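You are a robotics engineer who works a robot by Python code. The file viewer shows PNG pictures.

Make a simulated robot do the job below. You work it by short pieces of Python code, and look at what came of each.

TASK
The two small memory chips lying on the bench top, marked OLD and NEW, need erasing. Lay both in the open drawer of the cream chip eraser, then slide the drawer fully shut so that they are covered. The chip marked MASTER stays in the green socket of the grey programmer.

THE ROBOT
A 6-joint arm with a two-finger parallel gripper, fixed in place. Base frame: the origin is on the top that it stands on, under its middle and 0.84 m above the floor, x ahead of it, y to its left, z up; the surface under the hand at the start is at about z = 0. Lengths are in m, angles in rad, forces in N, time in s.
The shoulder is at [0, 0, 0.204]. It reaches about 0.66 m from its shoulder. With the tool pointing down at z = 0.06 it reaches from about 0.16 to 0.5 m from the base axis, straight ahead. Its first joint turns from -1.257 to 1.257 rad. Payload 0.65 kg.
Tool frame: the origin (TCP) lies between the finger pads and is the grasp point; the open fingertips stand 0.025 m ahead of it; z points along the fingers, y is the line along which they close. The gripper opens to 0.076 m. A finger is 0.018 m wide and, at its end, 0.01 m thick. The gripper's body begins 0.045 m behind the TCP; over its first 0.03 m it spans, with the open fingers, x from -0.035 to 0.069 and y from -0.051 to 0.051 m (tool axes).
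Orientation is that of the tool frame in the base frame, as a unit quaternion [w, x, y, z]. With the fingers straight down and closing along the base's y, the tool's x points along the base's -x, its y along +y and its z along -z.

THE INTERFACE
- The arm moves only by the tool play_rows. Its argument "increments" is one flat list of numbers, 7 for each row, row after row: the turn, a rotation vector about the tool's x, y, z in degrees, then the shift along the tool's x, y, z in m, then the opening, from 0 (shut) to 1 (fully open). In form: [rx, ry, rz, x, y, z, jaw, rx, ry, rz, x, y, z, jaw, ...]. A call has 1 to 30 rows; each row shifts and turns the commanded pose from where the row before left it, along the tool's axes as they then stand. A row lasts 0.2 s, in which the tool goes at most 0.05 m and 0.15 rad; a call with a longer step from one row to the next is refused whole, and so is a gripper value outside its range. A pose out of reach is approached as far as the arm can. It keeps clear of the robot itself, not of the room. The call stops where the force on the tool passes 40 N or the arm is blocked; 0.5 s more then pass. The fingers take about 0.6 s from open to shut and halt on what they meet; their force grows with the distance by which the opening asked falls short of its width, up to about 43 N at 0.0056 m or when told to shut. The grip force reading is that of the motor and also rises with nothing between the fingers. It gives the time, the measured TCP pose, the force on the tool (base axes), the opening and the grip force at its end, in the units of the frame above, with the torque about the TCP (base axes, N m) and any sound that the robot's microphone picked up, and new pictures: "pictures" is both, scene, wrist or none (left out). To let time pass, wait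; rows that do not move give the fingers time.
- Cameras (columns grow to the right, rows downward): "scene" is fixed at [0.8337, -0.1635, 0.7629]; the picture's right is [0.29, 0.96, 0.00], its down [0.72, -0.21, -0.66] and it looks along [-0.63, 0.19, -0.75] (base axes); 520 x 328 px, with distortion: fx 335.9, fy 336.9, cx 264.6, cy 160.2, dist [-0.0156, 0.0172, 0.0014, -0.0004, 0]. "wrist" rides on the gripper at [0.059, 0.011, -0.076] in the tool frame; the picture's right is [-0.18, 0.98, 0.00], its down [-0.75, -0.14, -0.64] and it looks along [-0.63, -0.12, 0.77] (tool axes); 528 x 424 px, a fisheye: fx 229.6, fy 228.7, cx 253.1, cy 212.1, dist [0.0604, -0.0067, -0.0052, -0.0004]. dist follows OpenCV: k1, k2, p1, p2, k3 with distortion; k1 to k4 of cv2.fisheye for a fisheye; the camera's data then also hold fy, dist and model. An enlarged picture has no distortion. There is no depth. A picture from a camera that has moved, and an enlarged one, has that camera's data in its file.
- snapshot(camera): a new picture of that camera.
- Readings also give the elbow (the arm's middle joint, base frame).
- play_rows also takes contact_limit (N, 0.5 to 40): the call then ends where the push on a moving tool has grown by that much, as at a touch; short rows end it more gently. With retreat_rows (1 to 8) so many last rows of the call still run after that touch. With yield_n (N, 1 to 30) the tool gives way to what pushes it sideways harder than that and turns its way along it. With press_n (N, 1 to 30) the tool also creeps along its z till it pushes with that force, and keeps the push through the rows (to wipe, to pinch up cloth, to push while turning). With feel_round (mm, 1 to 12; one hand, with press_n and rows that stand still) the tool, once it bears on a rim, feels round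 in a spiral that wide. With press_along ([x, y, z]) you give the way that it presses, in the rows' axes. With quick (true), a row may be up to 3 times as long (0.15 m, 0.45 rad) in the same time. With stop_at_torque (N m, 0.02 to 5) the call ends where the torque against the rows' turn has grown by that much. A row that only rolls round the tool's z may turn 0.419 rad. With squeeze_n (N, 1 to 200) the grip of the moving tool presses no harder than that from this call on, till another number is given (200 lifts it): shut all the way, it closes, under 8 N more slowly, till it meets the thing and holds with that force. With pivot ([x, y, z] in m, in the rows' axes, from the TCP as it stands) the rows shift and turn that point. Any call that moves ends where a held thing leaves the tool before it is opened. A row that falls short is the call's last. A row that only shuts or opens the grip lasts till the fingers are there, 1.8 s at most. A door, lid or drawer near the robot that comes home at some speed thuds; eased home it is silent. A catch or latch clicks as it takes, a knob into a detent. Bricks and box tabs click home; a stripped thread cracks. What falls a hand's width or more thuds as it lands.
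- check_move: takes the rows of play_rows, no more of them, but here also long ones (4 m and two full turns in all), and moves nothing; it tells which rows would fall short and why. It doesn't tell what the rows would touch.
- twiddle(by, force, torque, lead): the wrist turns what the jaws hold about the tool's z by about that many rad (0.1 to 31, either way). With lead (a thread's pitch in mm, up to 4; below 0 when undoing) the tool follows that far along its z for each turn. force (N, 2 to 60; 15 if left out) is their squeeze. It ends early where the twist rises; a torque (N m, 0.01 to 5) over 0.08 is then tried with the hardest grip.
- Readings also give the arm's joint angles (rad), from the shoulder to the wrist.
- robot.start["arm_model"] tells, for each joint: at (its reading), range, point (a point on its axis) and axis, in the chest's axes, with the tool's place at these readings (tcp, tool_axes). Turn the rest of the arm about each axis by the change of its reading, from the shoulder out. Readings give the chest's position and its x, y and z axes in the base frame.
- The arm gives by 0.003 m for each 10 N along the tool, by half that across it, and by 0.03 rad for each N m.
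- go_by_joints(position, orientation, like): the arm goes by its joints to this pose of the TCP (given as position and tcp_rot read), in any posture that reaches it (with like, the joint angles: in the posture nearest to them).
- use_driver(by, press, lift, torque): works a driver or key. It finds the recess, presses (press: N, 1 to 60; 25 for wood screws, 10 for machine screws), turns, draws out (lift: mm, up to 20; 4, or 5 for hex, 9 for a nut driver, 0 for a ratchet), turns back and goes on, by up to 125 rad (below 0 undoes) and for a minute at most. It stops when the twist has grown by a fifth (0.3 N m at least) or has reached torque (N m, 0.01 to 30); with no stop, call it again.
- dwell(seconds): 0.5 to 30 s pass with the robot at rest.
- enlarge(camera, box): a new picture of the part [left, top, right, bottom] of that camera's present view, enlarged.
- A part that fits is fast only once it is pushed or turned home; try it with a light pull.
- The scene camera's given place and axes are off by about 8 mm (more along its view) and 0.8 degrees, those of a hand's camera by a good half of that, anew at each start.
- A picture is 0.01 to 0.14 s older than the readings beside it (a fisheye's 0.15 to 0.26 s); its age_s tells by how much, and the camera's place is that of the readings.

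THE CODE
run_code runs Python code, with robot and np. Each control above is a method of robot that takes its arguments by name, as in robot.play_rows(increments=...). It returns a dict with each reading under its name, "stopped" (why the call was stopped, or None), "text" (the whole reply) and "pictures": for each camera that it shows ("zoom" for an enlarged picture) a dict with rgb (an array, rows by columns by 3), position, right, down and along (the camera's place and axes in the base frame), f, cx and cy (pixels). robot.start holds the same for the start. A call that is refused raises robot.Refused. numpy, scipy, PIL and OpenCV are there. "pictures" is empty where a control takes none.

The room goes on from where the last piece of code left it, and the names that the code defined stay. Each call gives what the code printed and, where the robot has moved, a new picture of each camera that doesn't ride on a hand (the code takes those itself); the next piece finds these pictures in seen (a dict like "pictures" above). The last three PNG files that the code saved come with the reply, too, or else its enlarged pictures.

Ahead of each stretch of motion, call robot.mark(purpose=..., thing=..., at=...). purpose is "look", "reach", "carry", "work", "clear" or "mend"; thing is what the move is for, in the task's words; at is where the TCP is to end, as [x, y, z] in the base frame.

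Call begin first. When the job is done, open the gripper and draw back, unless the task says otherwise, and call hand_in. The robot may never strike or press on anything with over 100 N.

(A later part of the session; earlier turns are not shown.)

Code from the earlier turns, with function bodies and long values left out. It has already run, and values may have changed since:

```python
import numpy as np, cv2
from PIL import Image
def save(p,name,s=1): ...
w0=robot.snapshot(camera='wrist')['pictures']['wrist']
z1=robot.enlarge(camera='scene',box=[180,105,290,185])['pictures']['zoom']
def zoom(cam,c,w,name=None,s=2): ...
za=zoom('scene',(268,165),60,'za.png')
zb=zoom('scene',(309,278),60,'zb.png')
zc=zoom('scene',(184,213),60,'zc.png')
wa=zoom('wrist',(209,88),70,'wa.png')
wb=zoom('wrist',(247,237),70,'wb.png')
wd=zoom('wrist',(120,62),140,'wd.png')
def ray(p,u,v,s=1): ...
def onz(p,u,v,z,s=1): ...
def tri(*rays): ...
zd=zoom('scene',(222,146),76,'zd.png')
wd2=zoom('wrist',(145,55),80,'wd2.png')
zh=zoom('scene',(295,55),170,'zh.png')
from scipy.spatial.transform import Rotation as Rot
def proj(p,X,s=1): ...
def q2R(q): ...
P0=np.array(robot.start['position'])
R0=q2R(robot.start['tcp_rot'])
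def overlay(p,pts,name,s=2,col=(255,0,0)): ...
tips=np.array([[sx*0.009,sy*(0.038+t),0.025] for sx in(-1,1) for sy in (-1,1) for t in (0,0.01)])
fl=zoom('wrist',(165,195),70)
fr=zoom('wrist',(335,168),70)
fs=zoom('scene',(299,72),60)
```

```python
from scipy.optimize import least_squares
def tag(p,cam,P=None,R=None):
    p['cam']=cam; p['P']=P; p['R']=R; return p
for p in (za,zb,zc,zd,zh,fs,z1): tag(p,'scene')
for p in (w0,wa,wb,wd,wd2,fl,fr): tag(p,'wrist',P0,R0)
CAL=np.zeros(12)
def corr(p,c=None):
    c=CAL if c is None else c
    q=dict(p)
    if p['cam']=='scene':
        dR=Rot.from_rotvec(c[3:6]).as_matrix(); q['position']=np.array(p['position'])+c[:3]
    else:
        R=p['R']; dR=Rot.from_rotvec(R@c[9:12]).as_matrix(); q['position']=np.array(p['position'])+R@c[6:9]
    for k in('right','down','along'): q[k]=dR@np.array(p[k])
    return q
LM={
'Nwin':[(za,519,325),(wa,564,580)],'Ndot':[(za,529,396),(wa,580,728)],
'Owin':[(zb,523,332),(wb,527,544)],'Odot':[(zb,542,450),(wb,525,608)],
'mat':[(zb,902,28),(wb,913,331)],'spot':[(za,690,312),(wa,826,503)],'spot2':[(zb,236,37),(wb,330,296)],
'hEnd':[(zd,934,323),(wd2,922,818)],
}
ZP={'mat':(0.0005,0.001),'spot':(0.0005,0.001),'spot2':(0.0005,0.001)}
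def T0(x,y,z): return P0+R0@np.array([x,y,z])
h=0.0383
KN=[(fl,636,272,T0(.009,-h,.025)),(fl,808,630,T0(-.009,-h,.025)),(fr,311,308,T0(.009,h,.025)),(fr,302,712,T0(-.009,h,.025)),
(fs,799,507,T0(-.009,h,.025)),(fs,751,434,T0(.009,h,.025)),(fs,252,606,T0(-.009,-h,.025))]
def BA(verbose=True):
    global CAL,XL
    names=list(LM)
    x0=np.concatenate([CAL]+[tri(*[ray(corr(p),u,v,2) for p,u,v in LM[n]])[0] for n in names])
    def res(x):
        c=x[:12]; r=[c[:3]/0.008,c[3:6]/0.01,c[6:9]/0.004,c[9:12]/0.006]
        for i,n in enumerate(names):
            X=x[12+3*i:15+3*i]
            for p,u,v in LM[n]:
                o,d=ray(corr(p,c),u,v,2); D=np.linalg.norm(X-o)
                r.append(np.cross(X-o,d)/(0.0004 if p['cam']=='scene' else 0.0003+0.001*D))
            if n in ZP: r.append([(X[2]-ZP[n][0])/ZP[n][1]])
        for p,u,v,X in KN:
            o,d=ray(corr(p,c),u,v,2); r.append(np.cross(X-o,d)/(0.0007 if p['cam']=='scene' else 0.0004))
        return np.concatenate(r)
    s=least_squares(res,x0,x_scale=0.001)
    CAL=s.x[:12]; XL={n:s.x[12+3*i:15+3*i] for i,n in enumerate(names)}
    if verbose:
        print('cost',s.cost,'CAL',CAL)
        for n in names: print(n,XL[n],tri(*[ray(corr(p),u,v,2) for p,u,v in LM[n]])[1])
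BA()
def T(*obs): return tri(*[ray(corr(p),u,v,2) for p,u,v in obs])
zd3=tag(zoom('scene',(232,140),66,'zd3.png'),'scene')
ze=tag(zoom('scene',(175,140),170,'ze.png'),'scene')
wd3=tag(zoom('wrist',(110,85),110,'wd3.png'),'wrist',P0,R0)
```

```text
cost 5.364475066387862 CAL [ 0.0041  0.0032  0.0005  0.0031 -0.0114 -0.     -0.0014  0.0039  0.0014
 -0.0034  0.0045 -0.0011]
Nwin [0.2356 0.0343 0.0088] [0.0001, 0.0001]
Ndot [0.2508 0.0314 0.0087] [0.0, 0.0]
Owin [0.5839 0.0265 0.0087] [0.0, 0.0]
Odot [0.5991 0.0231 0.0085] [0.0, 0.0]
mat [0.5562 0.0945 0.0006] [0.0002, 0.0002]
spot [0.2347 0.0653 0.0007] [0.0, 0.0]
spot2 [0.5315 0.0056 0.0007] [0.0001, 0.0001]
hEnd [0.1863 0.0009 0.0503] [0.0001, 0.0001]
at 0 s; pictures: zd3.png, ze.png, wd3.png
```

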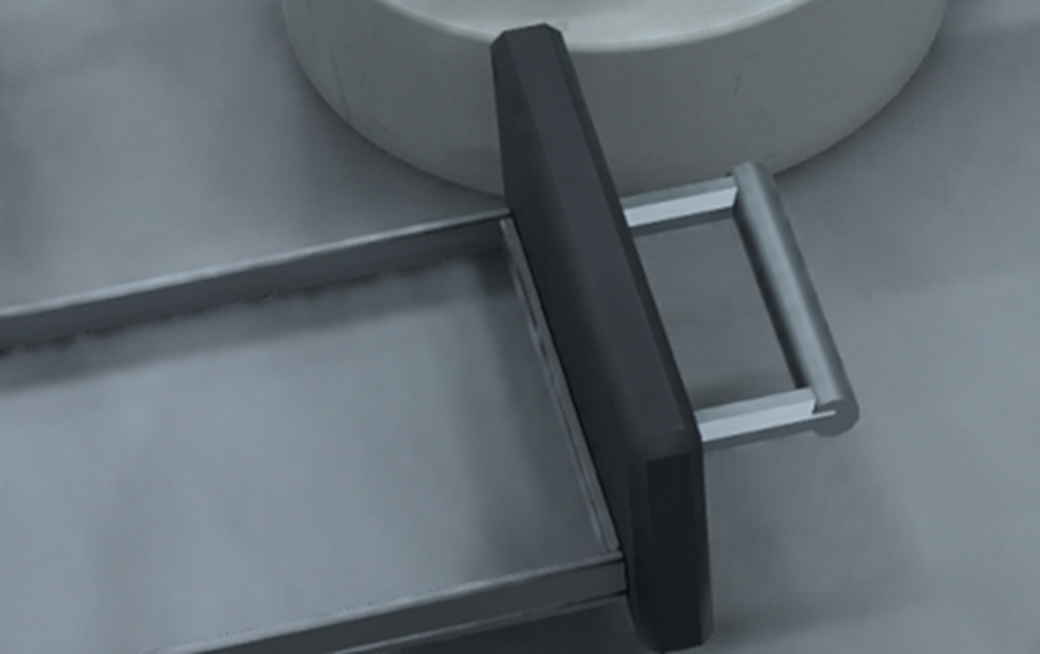

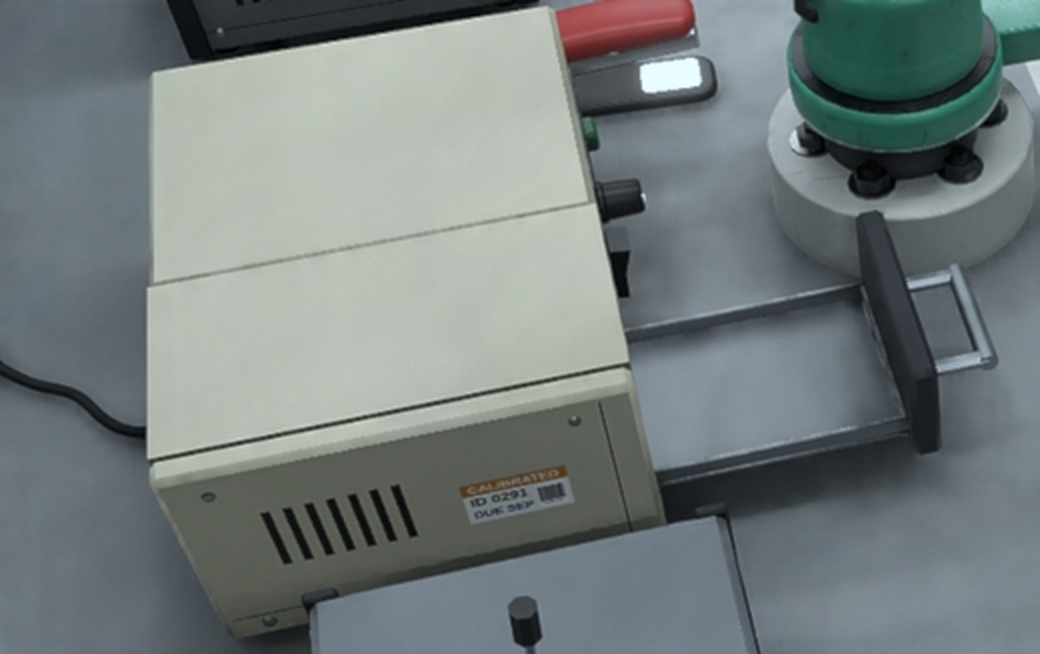

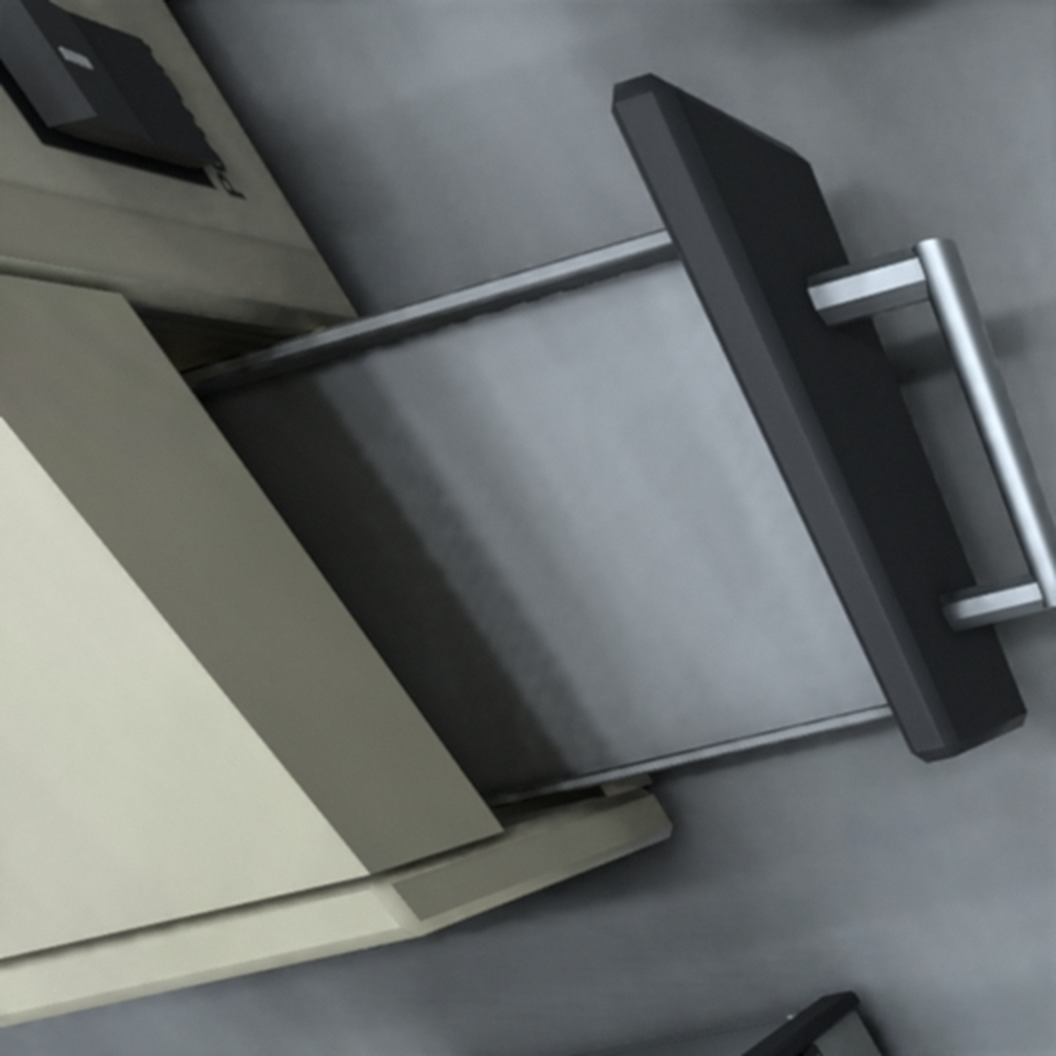

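```python
print('front top near',T((zd3,527,37),(wd3,634,96)))
print('front top far',T((zd3,662,434),(wd3,930,751)))
print('handle near end top',T((zd3,750,163),(wd3,932,240)))
print('eraser top front seam far',T((ze,629,364),(wd3,371,876)))
print('eraser top front seam near',T((ze,595,205),(wd,335,605)))
def line3(p1,a1,b1,p2,a2,b2):
    o,da=ray(corr(p1),*a1,2); _,db=ray(corr(p1),*b1,2)
    o2,ea=ray(corr(p2),*a2,2); _,eb=ray(corr(p2),*b2,2); n=np.cross(ea,eb)
    return [o+d*((o2-o)@n)/(d@n) for d in (da,db)]
print('near wall top',line3(zd,(110,250),(645,145),wd3,(300,345),(668,238)))
print('near wall foot',line3(zd,(120,281),(635,180),wd3,(330,366),(680,260)))
print('far wall top',line3(zd,(180,567),(745,440),wd3,(560,788),(888,712)))
for n,(u,v) in dict(a=(553,8),b=(153,72),c=(150,463),d=(629,364),e=(633,383)).items(): print('eraser',n,onz(corr(ze),u,v,0.125,2))
s0=tag(robot.start['pictures']['scene'],'scene')
print('prog corner',tri(ray(corr(s0),523,430,2.5),ray(corr(w0),200,322,2)))
for u,v in [(523,430),(352,465),(368,690),(565,635)]: print(onz(corr(s0),u,v,0.09,2.5))
print('knob',onz(corr(s0),580,573,0.04,2.5))
print('bench corner',onz(corr(s0),870,706,0.0,2.5))
print('slot top corner', [onz(corr(wd3),503,832,z,2) for z in (0.06,0.07,0.08)])
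print('foot', [onz(corr(wd3),671,826,z,2) for z in (0.0,0.01)])
```

```text
front top near (array([ 0.0986, -0.0364,  0.078 ]), [0.0004, 0.0004])
front top far (array([ 0.2097, -0.0367,  0.0804]), [0.0003, 0.0003])
handle near end top (array([0.1213, 0.0019, 0.0546]), [0.0006, 0.0006])
eraser top front seam far (array([ 0.2066, -0.1648,  0.1194]), [0.0002, 0.0002])
eraser top front seam near (array([ 0.1007, -0.1646,  0.1189]), [0.0003, 0.0003])
near wall top [array([ 0.1075, -0.1642,  0.0422]), array([ 0.1079, -0.0448,  0.0418])]
near wall foot [array([ 0.1104, -0.1635,  0.0351]), array([ 0.1095, -0.048 ,  0.0332])]
far wall top [array([ 0.2012, -0.164 ,  0.0413]), array([ 0.2014, -0.0445,  0.0433])]
eraser a [-0.0464 -0.1644  0.125 ]
eraser b [-0.0496 -0.3592  0.125 ]
eraser c [ 0.2125 -0.3618  0.125 ]
eraser d [ 0.2119 -0.1649  0.125 ]
eraser e [ 0.2234 -0.165   0.125 ]
prog corner (array([ 0.2826, -0.1429,  0.0995]), [0.0055, 0.0055])
[ 0.2798 -0.1389  0.09  ]
[ 0.276  -0.3097  0.09  ]
[ 0.5125 -0.3096  0.09  ]
[ 0.5111 -0.1452  0.09  ]
knob [ 0.4286 -0.1166  0.04  ]
bench corner [0.6144 0.1102 0.    ]
slot top corner [array([ 0.2074, -0.1776,  0.06  ]), array([ 0.2068, -0.1689,  0.07  ]), array([ 0.2063, -0.1601,  0.08  ])]
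foot [array([ 0.2195, -0.1728,  0.    ]), array([ 0.2187, -0.1655,  0.01  ])]
at 0 s; pictures: none, as the robot has not moved
```

```python
Rdown=np.diag([-1.,1,-1])
def ori(yaw,tilt=0,side=0):
    # yaw (deg) about base z; tilt>0: fingers lean toward the yaw direction (camera side goes down)
    return Rot.from_euler('z',yaw,degrees=True).as_matrix()@Rot.from_euler('x',side,degrees=True).as_matrix()@Rot.from_euler('y',-tilt,degrees=True).as_matrix()@Rdown
def row(Pa,Ra,Pb,Rb,j):
    return list(np.degrees(Rot.from_matrix(Ra.T@Rb).as_rotvec()))+list(Ra.T@(np.array(Pb)-Pa))+[j]
def tcp_for(corner,R):
    # lowest pad corner (or tip middle when upright) at 'corner'
    s=0 if abs(R[2,0])<0.02 else -np.sign(R[2,0])
    return np.array(corner)-R@np.array([0.009*s,0,0.025])
def chk(poses,P=None,R=None):
    P=P0 if P is None else P; R=R0 if R is None else R
    inc=[]
    for Pb,Rb in poses:
        inc+=row(P,R,Pb,Rb,0.5); P,R=np.array(Pb),Rb
    try: return robot.check_move(increments=[float(x) for x in inc])['text']
    except robot.Refused as e: return 'REF '+str(e)
ax=np.array([np.cos(np.radians(-27)),np.sin(np.radians(-27)),0])
Oc=np.array([0.584,0.0265,0.0015])
for t in (25,30,35,40,45,50):
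    R=ori(-27,t); P=tcp_for(Oc-0.005*ax,R)
    print(t,P,chk([(P+[-.1,0,.1],R),(P,R)]))
```

```text
25 [0.5774 0.0299 0.028 ] would fall short: row 2 (row 2: joint 2 at its end (1 is at the shoulder); short by 0.029 m and 0.0 rad; no clear posture reaches the last pose from here; it does with the tool turned by [0.14, -0.489, 0.157] rad about the base axes)
30 [0.5754 0.0309 0.0277] would fall short: row 2 (row 2: joint 2 at its end (1 is at the shoulder); short by 0.016 m and 0.0 rad; no clear posture reaches the last pose from here; it does with the tool turned by [0.122, -0.471, 0.192] rad about the base axes)
35 [0.5733 0.0319 0.0271] would fall short: row 2 (row 2: joint 2 at its end (1 is at the shoulder); short by 0.005 m and 0.0 rad; no clear posture reaches the last pose from here; it does with the tool turned by [0.052, -0.227, 0.105] rad about the base axes)
40 [0.5714 0.0329 0.0264] every row is in reach
45 [0.5695 0.0339 0.0255] every row is in reach
50 [0.5676 0.0348 0.0245] every row is in reach
at 0 s; pictures: scene
```

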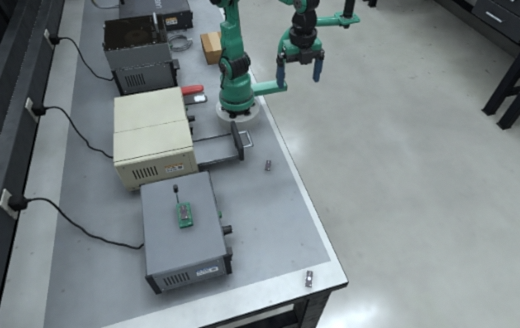

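```python
def dirv(a): return np.array([np.cos(np.radians(a)),np.sin(np.radians(a)),0])
RN=ori(-26); PN=np.array([0.2356,0.0343,0.027])
print('NEW',chk([(PN+[0,0,.05],RN),(PN,RN),(PN+[0,0,.1],RN),([0.17,-0.076,0.125],ori(-5)),([0.17,-0.076,0.058],ori(-5))]))
RO=ori(-27,40);PO=tcp_for(Oc-0.005*ax,RO)
for y in (-150,-160,-180):
    R=ori(y,40);P=tcp_for(np.array([0.142,-0.113,0.034])-0.005*dirv(y),R)
    print(y,P,chk([(PO+[-.05,0,.05],RO),([0.36,-0.02,0.15],ori(-90,15)),(P+[0.03,0,.08],R),(P,R)]))
for t in (10,20,30):
    R=ori(-180,t)
    print(t,chk([([0.36,-0.02,0.15],ori(-90,15)),([0.16,-0.1,0.13],ori(-160,40)),(tcp_for([0.154,0.03,0.12],R),R),(tcp_for([0.154,0.03,0.036],R),R),(tcp_for([0.154,-0.11,0.036],R),R)]))
```

```text
NEW every row is in reach
-150 [ 0.1543 -0.1059  0.0589] would fall short: row 3, 4 (row 3: joint 5 at its end (1 is at the shoulder); short by 0.022 m and 0.157 rad; no clear posture reaches the last pose from here; it does with the tool turned by [0.14, -0.227, 0.0] rad about the base axes)
-160 [ 0.1553 -0.1082  0.0589] would fall short: row 3, 4 (row 3: joint 5 at its end (1 is at the shoulder); short by 0.041 m and 0.297 rad; no clear posture reaches the last pose from here; it does with the tool turned by [0.087, -0.244, 0.0] rad about the base axes)
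-180 [ 0.1562 -0.113   0.0589] would fall short: row 3, 4 (row 3: joint 5 at its end (1 is at the shoulder); short by 0.07 m and 0.593 rad; no clear posture reaches the last pose from here; it does with the tool turned by [0.0, -0.262, 0.0] rad about the base axes)
10 would fall short: row 2, 3, 4, 5 (row 2: joint 5 at its end (1 is at the shoulder); short by 0.052 m and 0.314 rad; another posture of the arm reaches the last pose)
20 would fall short: row 2, 3, 4, 5 (row 2: joint 5 at its end (1 is at the shoulder); short by 0.052 m and 0.314 rad; another posture of the arm reaches the last pose)
30 would fall short: row 2, 3, 4, 5 (row 2: joint 5 at its end (1 is at the shoulder); short by 0.052 m and 0.314 rad; no clear posture reaches the last pose from here; it does with the tool turned by [0.157, -0.192, -0.087] rad about the base axes)
at 0 s; pictures: scene
```

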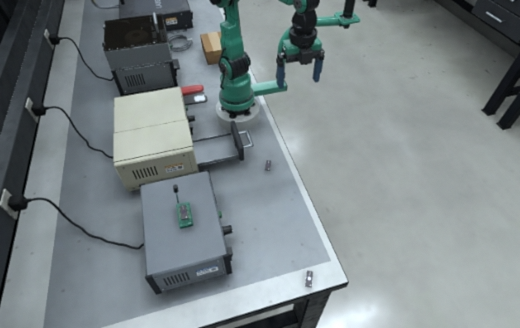

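```python
for y in (-100,-120,-140,-160,-175,100,130,150,170):
    print('vert',y,chk([([0.3,0,0.1],ori(y/2)),([0.3,0,0.1],ori(y))])[:150])
for t in (10,20,30,40,50):
    for z in (0.06,0.10,0.14):
        print('back',t,z,chk([([0.3,0,0.1],ori(0)),([0.16,-0.11,z],ori(-34,-t))])[:150])
```

```text
vert -100 every row is in reach
vert -120 every row is in reach
vert -140 every row is in reach
vert -160 every row is in reach
vert -175 every row is in reach
vert 100 every row is in reach
vert 130 every row is in reach
vert 150 every row is in reach
vert 170 every row is in reach
back 10 0.06 every row is in reach
back 10 0.1 every row is in reach
back 10 0.14 every row is in reach
back 20 0.06 every row is in reach
back 20 0.1 every row is in reach
back 20 0.14 every row is in reach
back 30 0.06 would fall short: row 2 (row 2: joint 5 at its end (1 is at the shoulder); short by 0.02 m and 0.105 rad; no clear posture reaches the last pose from 
back 30 0.1 would fall short: row 2 (row 2: joint 5 at its end (1 is at the shoulder); short by 0.02 m and 0.105 rad; no clear posture reaches the last pose from 
back 30 0.14 would fall short: row 2 (row 2: joint 5 at its end (1 is at the shoulder); short by 0.02 m and 0.105 rad; no clear posture reaches the last pose from 
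back 40 0.06 would fall short: row 2 (row 2: joint 5 at its end (1 is at the shoulder); short by 0.061 m and 0.332 rad; no clear posture reaches the last pose from
back 40 0.1 would fall short: row 2 (row 2: joint 5 at its end (1 is at the shoulder); short by 0.06 m and 0.332 rad; no clear posture reaches the last pose from 
back 40 0.14 would fall short: row 2 (row 2: joint 5 at its end (1 is at the shoulder); short by 0.061 m and 0.332 rad; no clear posture reaches the last pose from
back 50 0.06 would fall short: row 2 (row 2: joint 5 at its end (1 is at the shoulder); short by 0.087 m and 0.524 rad; no clear posture reaches the last pose from
back 50 0.1 would fall short: row 2 (row 2: joint 5 at its end (1 is at the shoulder); short by 0.085 m and 0.524 rad; no clear posture reaches the last pose from
back 50 0.14 would fall short: row 2 (row 2: joint 5 at its end (1 is at the shoulder); short by 0.087 m and 0.524 rad; no clear posture reaches the last pose from
at 0 s; pictures: scene
```

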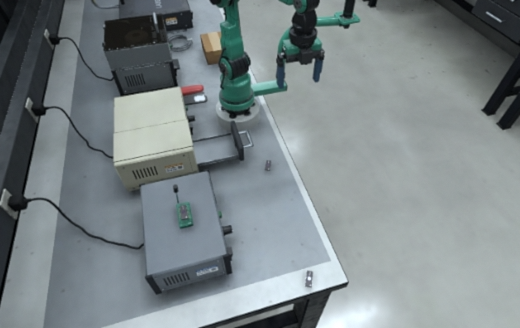

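```python
BOX={'eraser':([-0.06,-0.36,0],[0.221,-0.1645,0.12]),'panel':([0.096,-0.044,0.015],[0.213,-0.029,0.081]),
'wallfar':([0.1995,-0.165,0.028],[0.203,-0.044,0.043]),'wallnear':([0.106,-0.165,0.028],[0.11,-0.044,0.043]),
'handle':([0.12,-0.03,0.045],[0.187,0.006,0.055]),'prog':([0.275,-0.31,0],[0.515,-0.135,0.10]),'bench':([-1,-1,-.1],[0.615,0.11,0.0007])}
def grid(lo,hi,n=9): return np.stack(np.meshgrid(*[np.linspace(a,b,n) for a,b in zip(lo,hi)]),-1).reshape(-1,3)
def clear(P,R,w):
    parts={'body':grid([-.035,-.051,-.11],[.069,.051,-.045],15),
     'fing':np.vstack([grid([-.009,s*w/2,0],[.009,s*(w/2+.01),.025]) for s in(-1,1)]+[grid([-.009,s*w/2,-.045],[.009,s*(w/2+.013),0]) for s in(-1,1)])}
    out={}
    for k,pts in parts.items():
        X=P+pts@R.T
        for n,(lo,hi) in BOX.items():
            d=np.linalg.norm(np.maximum(0,np.maximum(np.array(lo)-X,X-np.array(hi))),axis=1).min()
            if d<0.02: out[k+'-'+n]=round(float(d),4)
    return out
for c in ([0.15,-0.078],[0.145,-0.078]):
    print(c,chk([(c+[0.13],ori(-5)),(c+[0.056],ori(-5))])[:120],clear(np.array(c+[0.058]),ori(-5),0.026))
for y in (-130,-134,-138):
  for c in ([0.166,-0.128],[0.166,-0.122]):
    R=ori(y,39);P=tcp_for(np.array(c+[0.034])-0.005*dirv(y),R)
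    print(y,c,P,chk([([0.36,-0.02,0.15],ori(-80,30)),(P+[0.01,0.01,.08],R),(P,R)])[:100],clear(P,R,0.026))
for t in (38,39,40):
    R=ori(-27,t); P=tcp_for(Oc-0.003*ax-[0,0,0.002],R); print(t,chk([(P+[-.1,0,.1],R),(P+[0,0,0.04],R),(P,R)])[:100])
for x in (0.155,0.16,0.165,0.17):
    R=ori(-90); print(x,chk([([x,0.03,0.13],R),([x,0.03,0.062],R),([x,0.0,0.062],R),([x,-0.11,0.062],R)])[:140])
```

```text
[0.15, -0.078] every row is in reach {'fing-panel': 0.0073}
[0.145, -0.078] would fall short: row 2 (row 2: the arm would meet the robot's body; short by 0.003 m and 0.0 rad; no clear posture reac {'fing-panel': 0.0073}
-130 [0.166, -0.128] [ 0.1748 -0.1175  0.0591] every row is in reach {'body-eraser': 0.0151, 'body-panel': 0.0, 'body-wallfar': 0.0113, 'body-handle': 0.0003, 'fing-eraser': 0.0148, 'fing-wallfar': 0.0071}
-130 [0.166, -0.122] [ 0.1748 -0.1115  0.0591] every row is in reach {'body-panel': 0.0, 'body-wallfar': 0.0139, 'body-handle': 0.0003, 'fing-wallfar': 0.0071}
-134 [0.166, -0.128] [ 0.1755 -0.1181  0.0591] every row is in reach {'body-eraser': 0.0118, 'body-panel': 0.0, 'body-wallfar': 0.0125, 'body-handle': 0.0048, 'fing-eraser': 0.0141, 'fing-wallfar': 0.0074}
-134 [0.166, -0.122] [ 0.1755 -0.1121  0.0591] every row is in reach {'body-eraser': 0.0178, 'body-panel': 0.0, 'body-wallfar': 0.0148, 'body-handle': 0.0048, 'fing-wallfar': 0.0074}
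-138 [0.166, -0.128] [ 0.1762 -0.1188  0.0591] every row is in reach {'body-eraser': 0.0085, 'body-panel': 0.0, 'body-wallfar': 0.0138, 'body-handle': 0.0097, 'fing-eraser': 0.0134, 'fing-wallfar': 0.0078}
-138 [0.166, -0.122] [ 0.1762 -0.1128  0.0591] every row is in reach {'body-eraser': 0.0145, 'body-panel': 0.0, 'body-wallfar': 0.0163, 'body-handle': 0.0089, 'fing-eraser': 0.0194, 'fing-wallfar': 0.0078}
38 would fall short: row 3 (row 3: joint 2 at its end (1 is at the shoulder); short by 0.006 m and 0.0 
39 every row is in reach
40 every row is in reach
0.155 would fall short: row 2, 3, 4 (row 2: the arm would meet the robot's body; short by 0.011 m and 0.0 rad; another posture of the arm reaches 
0.16 would fall short: row 3, 4 (row 3: the arm would meet the robot's body; short by 0.029 m and 0.0 rad; another posture of the arm reaches the
0.165 every row is in reach
0.17 every row is in reach
at 0 s; pictures: scene
```

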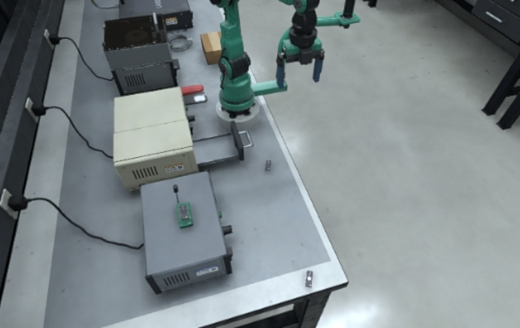

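```python
from scipy.interpolate import PchipInterpolator
from scipy.spatial.transform import Slerp
S={'P':P0.copy(),'R':R0.copy(),'j':1.0,'r':robot.start}
def upd(r):
    S['P']=np.array(r['position']);S['R']=q2R(r['tcp_rot']);S['r']=r
    print(r['text'])
def path(wps,v=0.16,w=0.55,blend=0.04,nmin=3):
    # wps: list of (P,R,jaw); corners rounded; eased in and out
    Ps=[S['P']]+[np.array(a[0],float) for a in wps];Rs=[S['R']]+[a[1] for a in wps];Js=[S['j']]+[a[2] for a in wps]
    d=[max(np.linalg.norm(Ps[i+1]-Ps[i])/v,Rot.from_matrix(Rs[i].T@Rs[i+1]).magnitude()/w,1e-3) for i in range(len(wps))]
    t=np.concatenate([[0],np.cumsum(d)]);Tt=t[-1]
    sl=Slerp(t,Rot.from_matrix(Rs));Ps=np.array(Ps)
    n=max(nmin,int(np.ceil(Tt/0.2))+2)
    sp=np.minimum(1,np.minimum(np.arange(1,n+1),np.arange(n,0,-1))/3.); u=np.cumsum(sp)/sp.sum()*Tt
    out=[]
    for x in u:
        x=min(x,Tt); b=min(blend/v,x,Tt-x); xs=np.clip(np.linspace(x-b,x+b,21),0,Tt)
        out.append((np.array([np.interp(xs,t,Ps[:,k]).mean() for k in range(3)]),sl(xs).mean().as_matrix(),float(np.interp(x,t,Js))))
    return out
def rows(ps):
    P,R=S['P'],S['R'];inc=[]
    for Pb,Rb,j in ps: inc+=row(P,R,Pb,Rb,j);P,R=Pb,Rb
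    return [float(x) for x in inc]
def play(ps,**k):
    r=robot.play_rows(increments=rows(ps),**k); S['j']=ps[-1][2]; upd(r)
    print('err',S['P']-ps[-1][0],np.degrees(Rot.from_matrix(S['R']@ps[-1][1].T).as_rotvec()))
    return r
def test(ps):
    print(len(ps),robot.check_move(increments=rows(ps))['text'])
    m={}
    for P,R,j in ps:
        for k,d in clear(P,R,max(j*0.076,0.016)).items(): m[k]=min(m.get(k,1),d)
    print(m)
def wsnap(name=None):
    p=tag(robot.snapshot(camera='wrist')['pictures']['wrist'],'wrist',S['P'],S['R'])
    if name: save(p,name,2)
    return p
def wz(X,w,name=None):
    c=proj(corr(wsnap()),X)[0]
    return tag(zoom('wrist',c,w,name),'wrist',S['P'],S['R'])
def sz(X,w,name=None):
    return tag(zoom('scene',proj(corr(s0),X)[0],w,name),'scene')
ps=path([(PN+[0,0,0.085],RN,0.5),(PN+[0,0,0.04],RN,0.45)])
test(ps)
robot.mark(purpose='reach',thing='chip marked NEW',at=PN.tolist())
play(ps)
w1=wsnap('w1.png'); w1a=wz(XL['Nwin'],110,'w1a.png'); s1=sz(XL['Nwin']+[0,0,0.03],60,'s1.png')
for n in('Nwin','Ndot'): print(proj(corr(w1a),XL[n],2))
```

```text
11 every row is in reach
{}
time_s: 2.6
position: [0.2342, 0.0343, 0.0665]
tcp_rot: [0.001, 0.225, 0.974, 0.0]
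ft_force: [0.2, -0.1, -0.2]
moment: [0.05, 0.01, 0.03]
width: 0.0339
finger_force: 0.1
joint angles: [-0.145, 0.152, 0.0, 2.581, 0.0, 1.569, 0.599]
elbow: [0.0297, 0.0057, 0.4015]
joints allow a turn about the tool's z of: [2.269, -3.491]
chest position: [-0.0, -0.0002, 0.2045]
chest axes: [[1.0, 0.0, 0.0], [0.0, 1.0, 0.0], [0.0, 0.0, 1.0]]
err [-0.0014  0.     -0.0005] [-0.0258 -0.1117 -0.015 ]
[[535.1544 554.8425]]
[[629.2064 731.9057]]
at 3 s; pictures: scene, w1.png, w1a.png, s1.png
```

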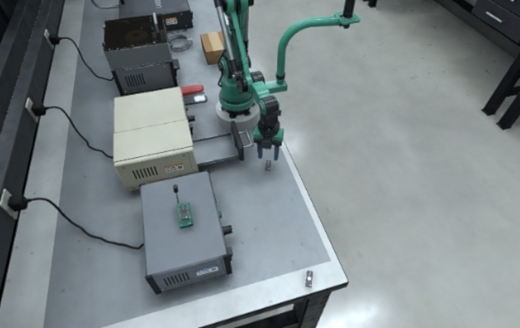

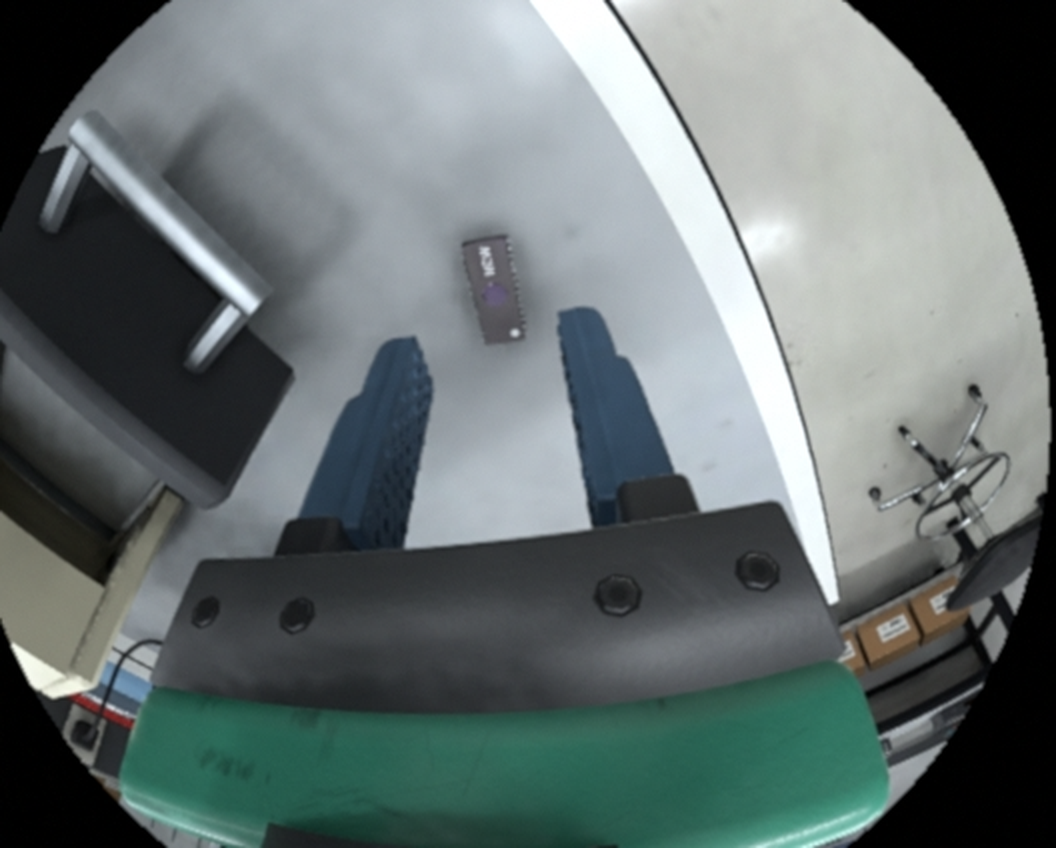

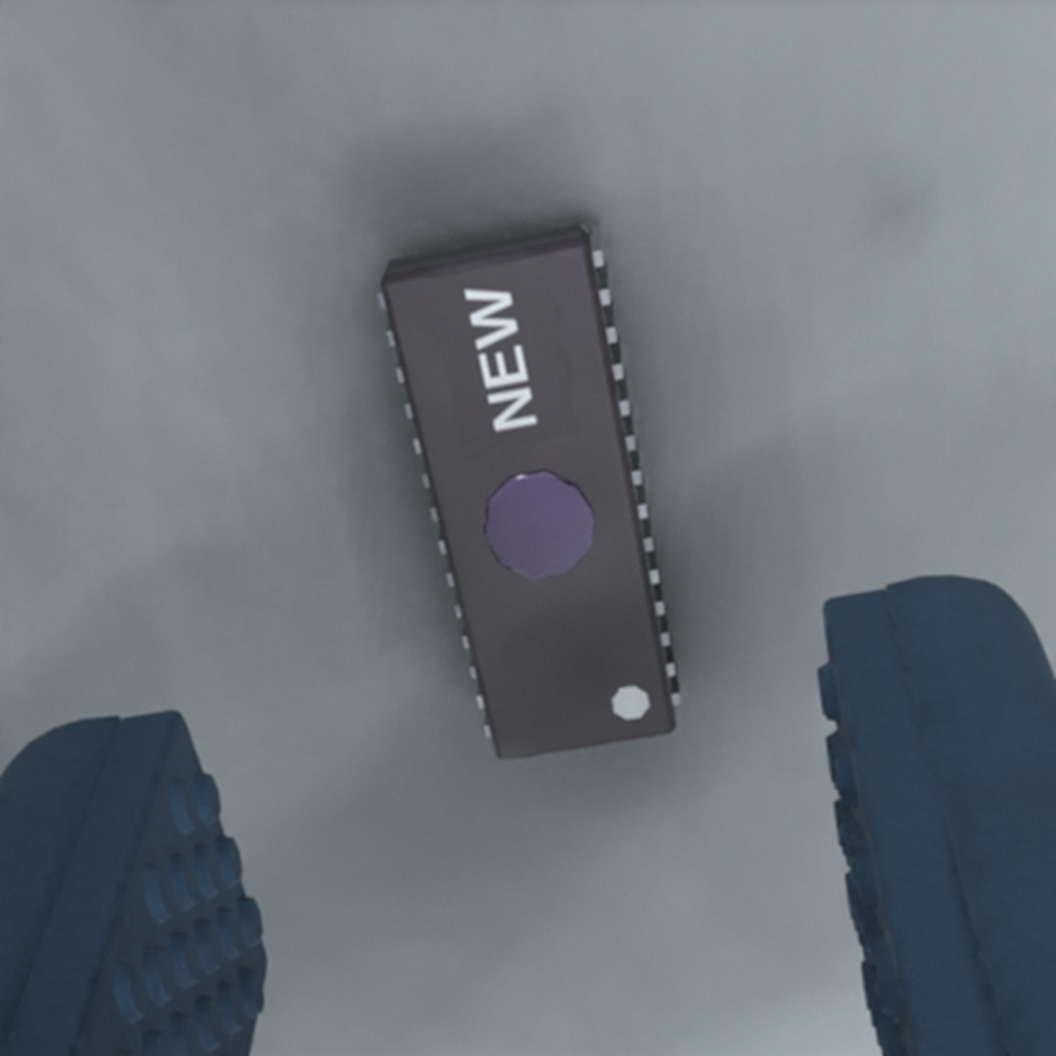

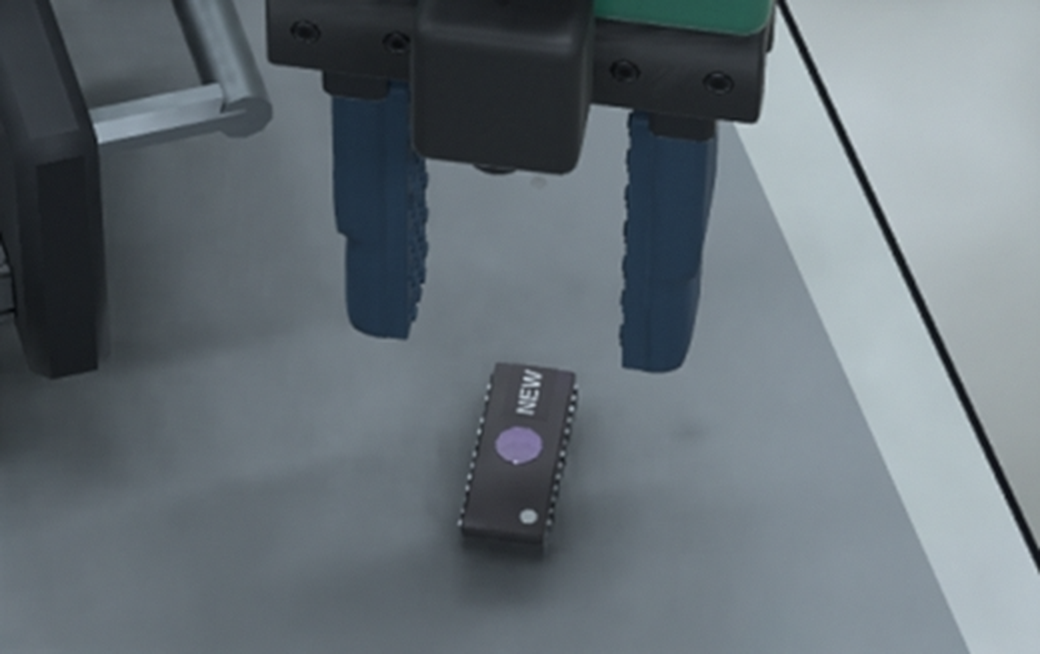

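```python
def TT(x,y,z): return S['P']+S['R']@np.array([x,y,z])
LM['Nwin'].append((w1a,539,524));LM['Ndot'].append((w1a,630,702));LM['spot'].append((w1a,897,208))
h=0.0339/2+0.0003
KN+=[(s1,409,339,TT(-.009,-h,.025)),(s1,622,367,TT(-.009,h,.025)),(w1a,180,709,TT(.009,-h,.025)),(w1a,823,599,TT(.009,h,.025))]
BA()
c=np.array([onz(corr(w1a),u,v,XL['Ndot'][2],2) for u,v in [(384,279),(588,240),(676,732),(499,760)]]);a=(c[2]+c[3]-c[0]-c[1])/2
print(c.mean(0),np.linalg.norm(a),np.degrees(np.arctan2(a[1],a[0])))
print('near wall top',line3(zd,(110,250),(645,145),wd3,(300,345),(668,238)))
print('near wall foot',line3(zd,(120,281),(635,180),wd3,(330,366),(680,260)))
print('far wall top',line3(zd,(180,567),(745,440),wd3,(560,788),(888,712)))
print(clear(PN,RN,0.034))
```

```text
cost 18.032126879876557 CAL [ 0.0016  0.0053 -0.0001  0.002  -0.0128  0.0013 -0.0014  0.0032  0.0012
 -0.0072  0.0076 -0.0011]
Nwin [0.2342 0.035  0.0072] [0.0003, 0.0004, 0.0004]
Ndot [0.2493 0.032  0.0069] [0.0002, 0.0005, 0.0004]
Owin [0.5824 0.0273 0.0077] [0.0, 0.0]
Odot [0.5976 0.024  0.0075] [0.0001, 0.0001]
mat [0.5548 0.0951 0.0002] [0.0001, 0.0001]
spot [ 0.2335  0.0657 -0.0002] [0.0001, 0.0002, 0.0001]
spot2 [0.5301 0.0064 0.0002] [0.0001, 0.0001]
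hEnd [0.1853 0.0012 0.0493] [0.0001, 0.0001]
[0.2341 0.0354 0.0069] 0.0357332118321815 -26.086282619316638
near wall top [array([ 0.1062, -0.1638,  0.0407]), array([ 0.1065, -0.0444,  0.0402])]
near wall foot [array([ 0.1091, -0.1632,  0.0336]), array([ 0.108 , -0.0477,  0.0315])]
far wall top [array([ 0.2001, -0.1635,  0.0402]), array([ 0.2003, -0.0441,  0.0422])]
{'body-panel': 0.0159, 'body-handle': 0.017, 'fing-bench': 0.0013}
at 3 s; pictures: none, as the robot has not moved
```

```python
PN=np.array([0.2342,0.0352,0.0268])
robot.mark(purpose='reach',thing='chip marked NEW',at=PN.tolist())
r=play(path([(PN,RN,0.45)],v=0.035),contact_limit=4)
if r['stopped'] is None and np.linalg.norm(S['P']-PN)<0.0025:
    r=robot.play_rows(increments=[0,0,0,0,0,0,0],squeeze_n=10); S['j']=0; upd(r)
w2a=wz(XL['Nwin'],110,'w2a.png'); s2=sz(XL['Nwin']+[0,0,0.01],56,'s2.png')
```

```text
time_s: 4.9
position: [0.2341, 0.0347, 0.0276]
tcp_rot: [0.0, 0.224, 0.975, -0.001]
ft_force: [0.2, -0.4, -0.7]
moment: [0.02, 0.01, 0.03]
width: 0.0339
finger_force: 0.1
joint angles: [-0.145, 0.429, 0.0, 2.873, 0.0, 1.569, 0.599]
elbow: [0.082, 0.01, 0.3842]
joints allow a turn about the tool's z of: [2.269, -3.491]
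chest position: [-0.0, -0.0002, 0.2045]
chest axes: [[1.0, 0.0, 0.0], [0.0, 1.0, 0.0], [0.0, 0.0, 1.0]]
err [-0.0001 -0.0005  0.0008] [-0.1116  0.0258  0.1224]
time_s: 6.8
position: [0.2341, 0.0347, 0.0275]
tcp_rot: [0.0, 0.224, 0.975, -0.001]
ft_force: [-0.3, -0.5, -0.5]
mean force: [-0.02, 0.07, 0.03]
moment: [0.01, -0.02, -0.02]
width: 0.0144
finger_force: 6.8
joint angles: [-0.145, 0.429, 0.0, 2.873, 0.0, 1.569, 0.599]
elbow: [0.082, 0.01, 0.3842]
joints allow a turn about the tool's z of: [2.269, -3.491]
chest position: [-0.0, -0.0002, 0.2045]
chest axes: [[1.0, 0.0, 0.0], [0.0, 1.0, 0.0], [0.0, 0.0, 1.0]]
at 7 s; pictures: scene, w2a.png, s2.png
```

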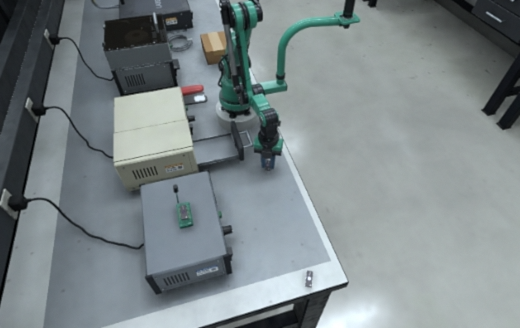

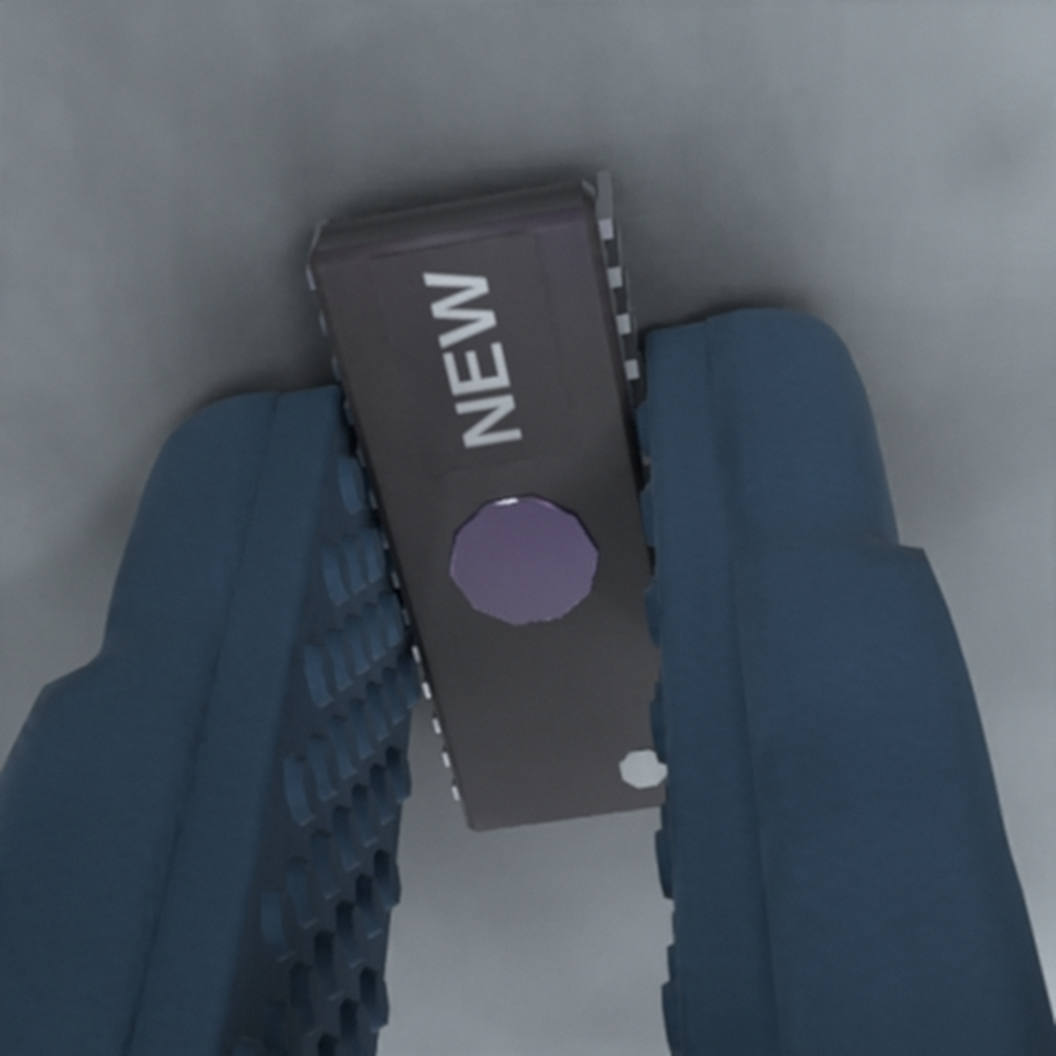

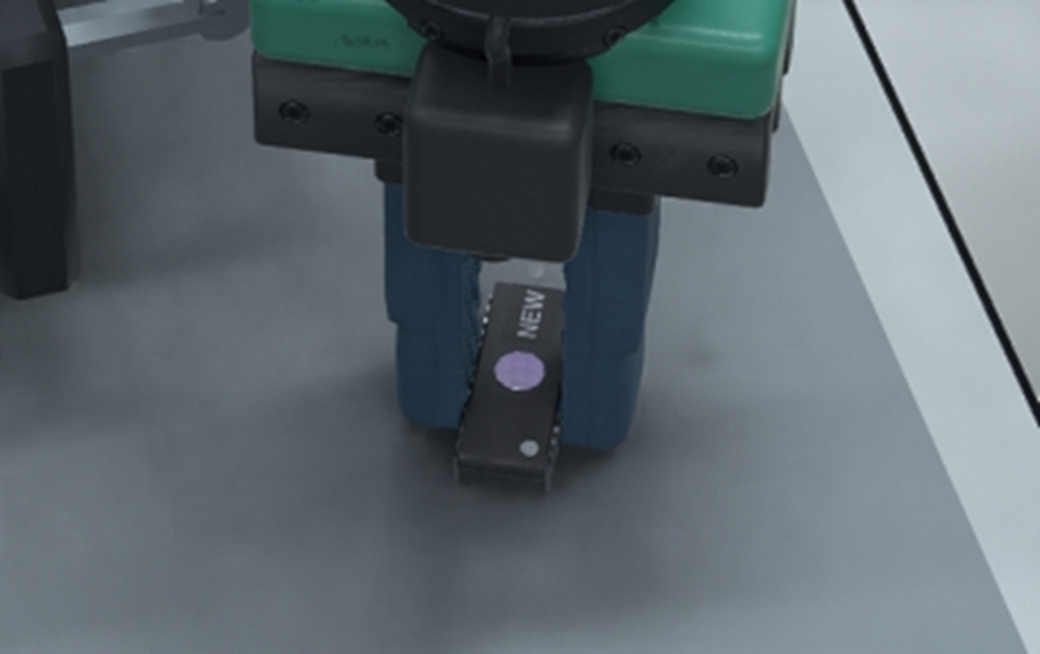

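```python
DN=np.array([0.151,-0.079,0.058]);RDN=ori(-5)
ps=path([(S['P']+[0,0,0.105],ori(-22),0),([DN[0],DN[1],0.14],RDN,0),([DN[0],DN[1],0.078],RDN,0)],blend=0.035)
test(ps)
robot.mark(purpose='carry',thing='chip marked NEW',at=DN.tolist())
r=play(ps)
w3=wsnap('w3.png'); s3=sz([0.155,-0.09,0.06],90,'s3.png'); w3a=wz(TT(0,0,0.02),110,'w3a.png')
```

```text
12 every row is in reach
{'body-panel': 0.0161, 'fing-bench': 0.012, 'fing-panel': 0.0133}
time_s: 9.6
position: [0.1496, -0.0767, 0.0758]
tcp_rot: [0.002, 0.045, 0.999, 0.002]
ft_force: [0.1, -0.2, -0.2]
moment: [-0.04, -0.02, -0.02]
width: 0.0144
finger_force: 7.2
joint angles: [0.482, -0.311, 0.0, 2.435, 0.005, 1.569, -0.391]
elbow: [-0.0507, 0.0286, 0.3951]
joints allow a turn about the tool's z of: [3.316, -2.618]
chest position: [-0.0, -0.0002, 0.2045]
chest axes: [[1.0, 0.0, 0.0], [0.0, 1.0, 0.0], [0.0, 0.0, 1.0]]
err [-0.0014  0.0023 -0.0022] [ 0.219  -0.239  -0.1583]
at 10 s; pictures: scene, w3.png, s3.png, w3a.png
```

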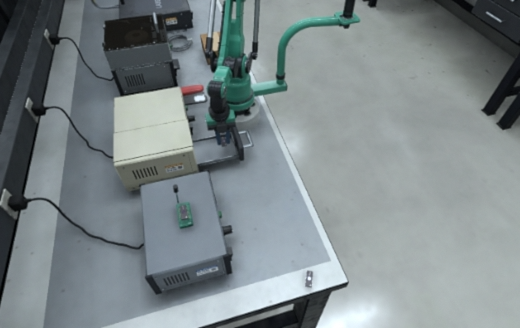

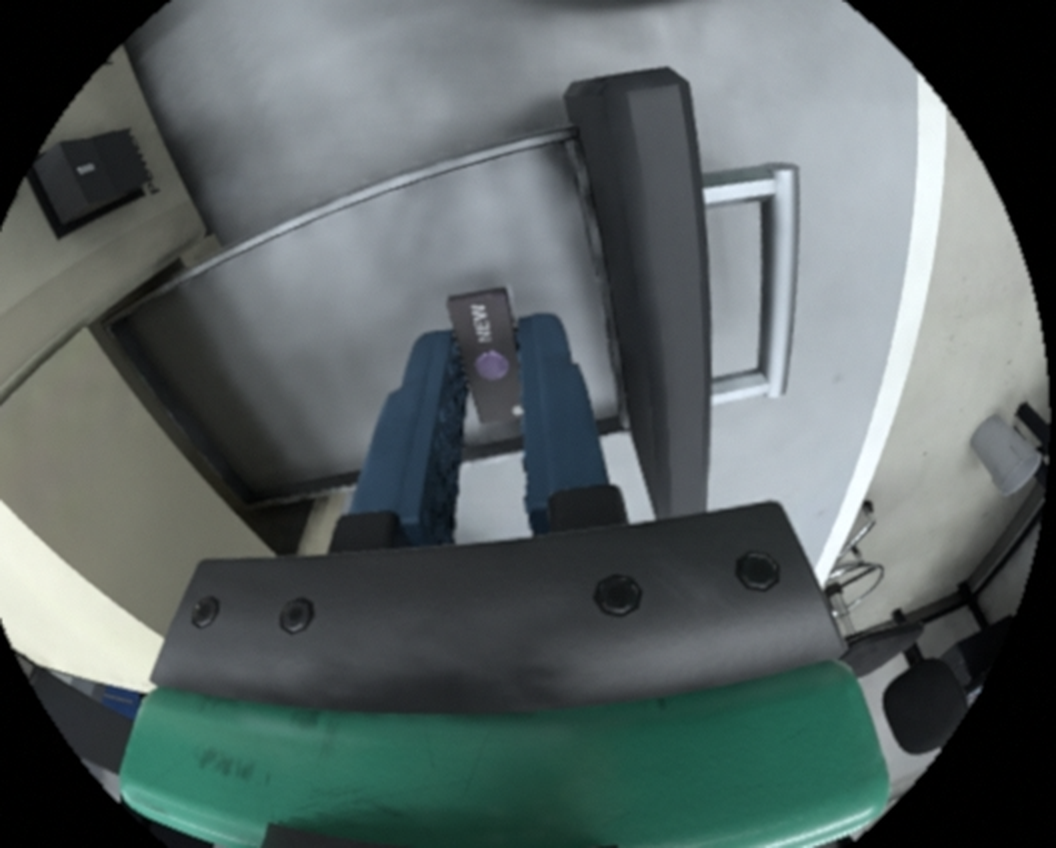

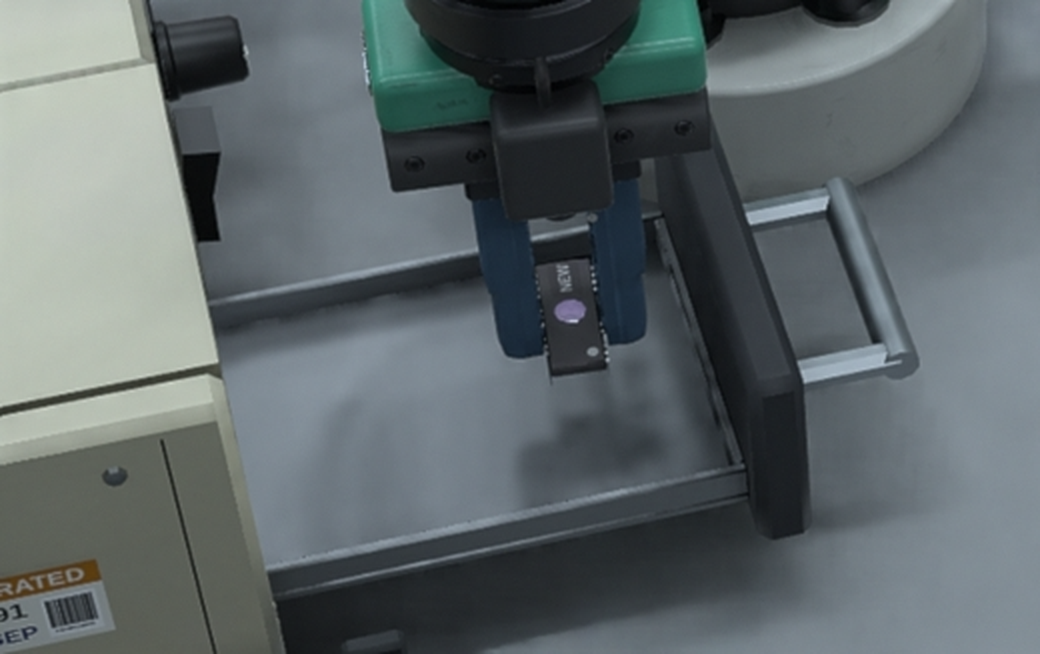

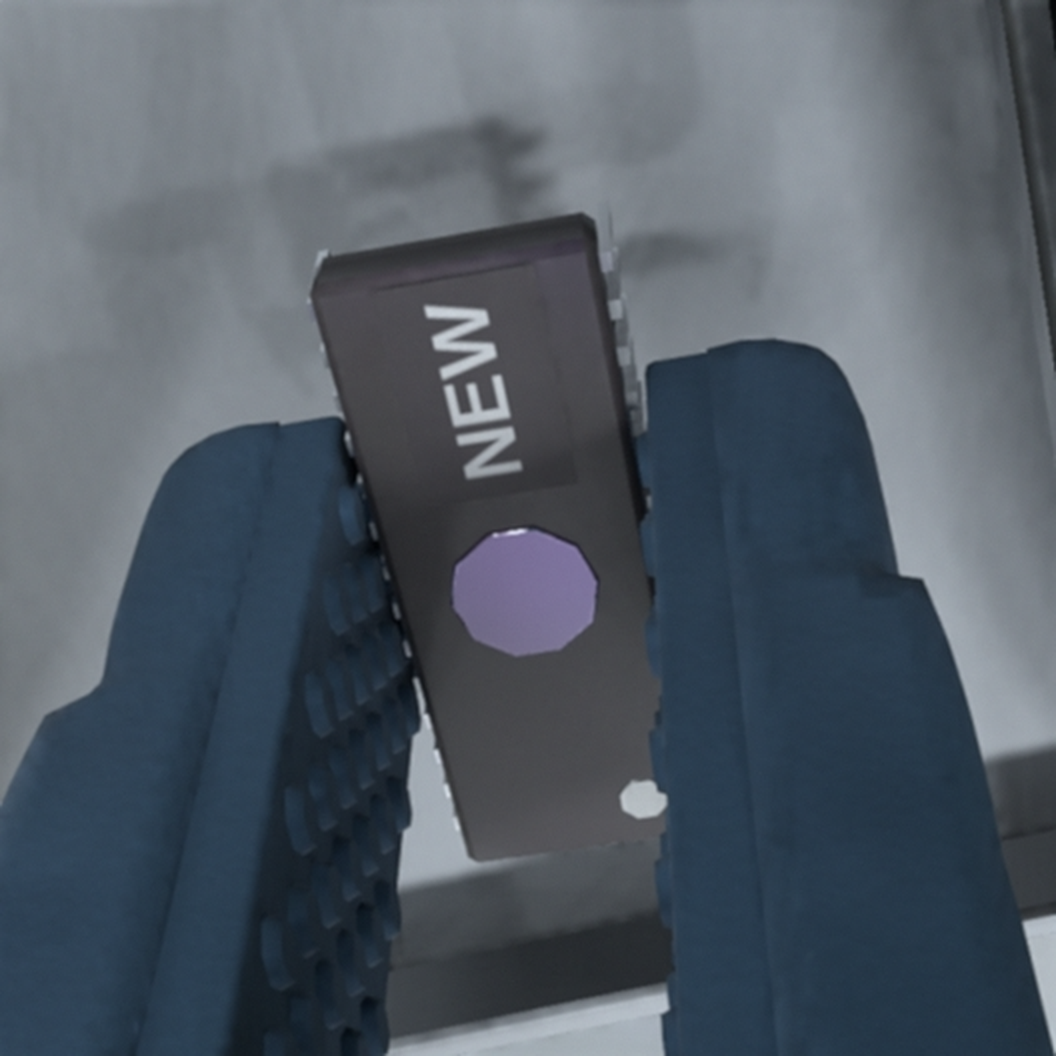

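```python
w3b=wz([0.199,-0.05,0.036],70,'w3b.png'); w3c=wz([0.108,-0.05,0.04],70,'w3c.png'); w3d=wz([0.199,-0.15,0.036],90,'w3d.png')
```

```text
at 10 s; pictures: w3b.png, w3c.png, w3d.png
```

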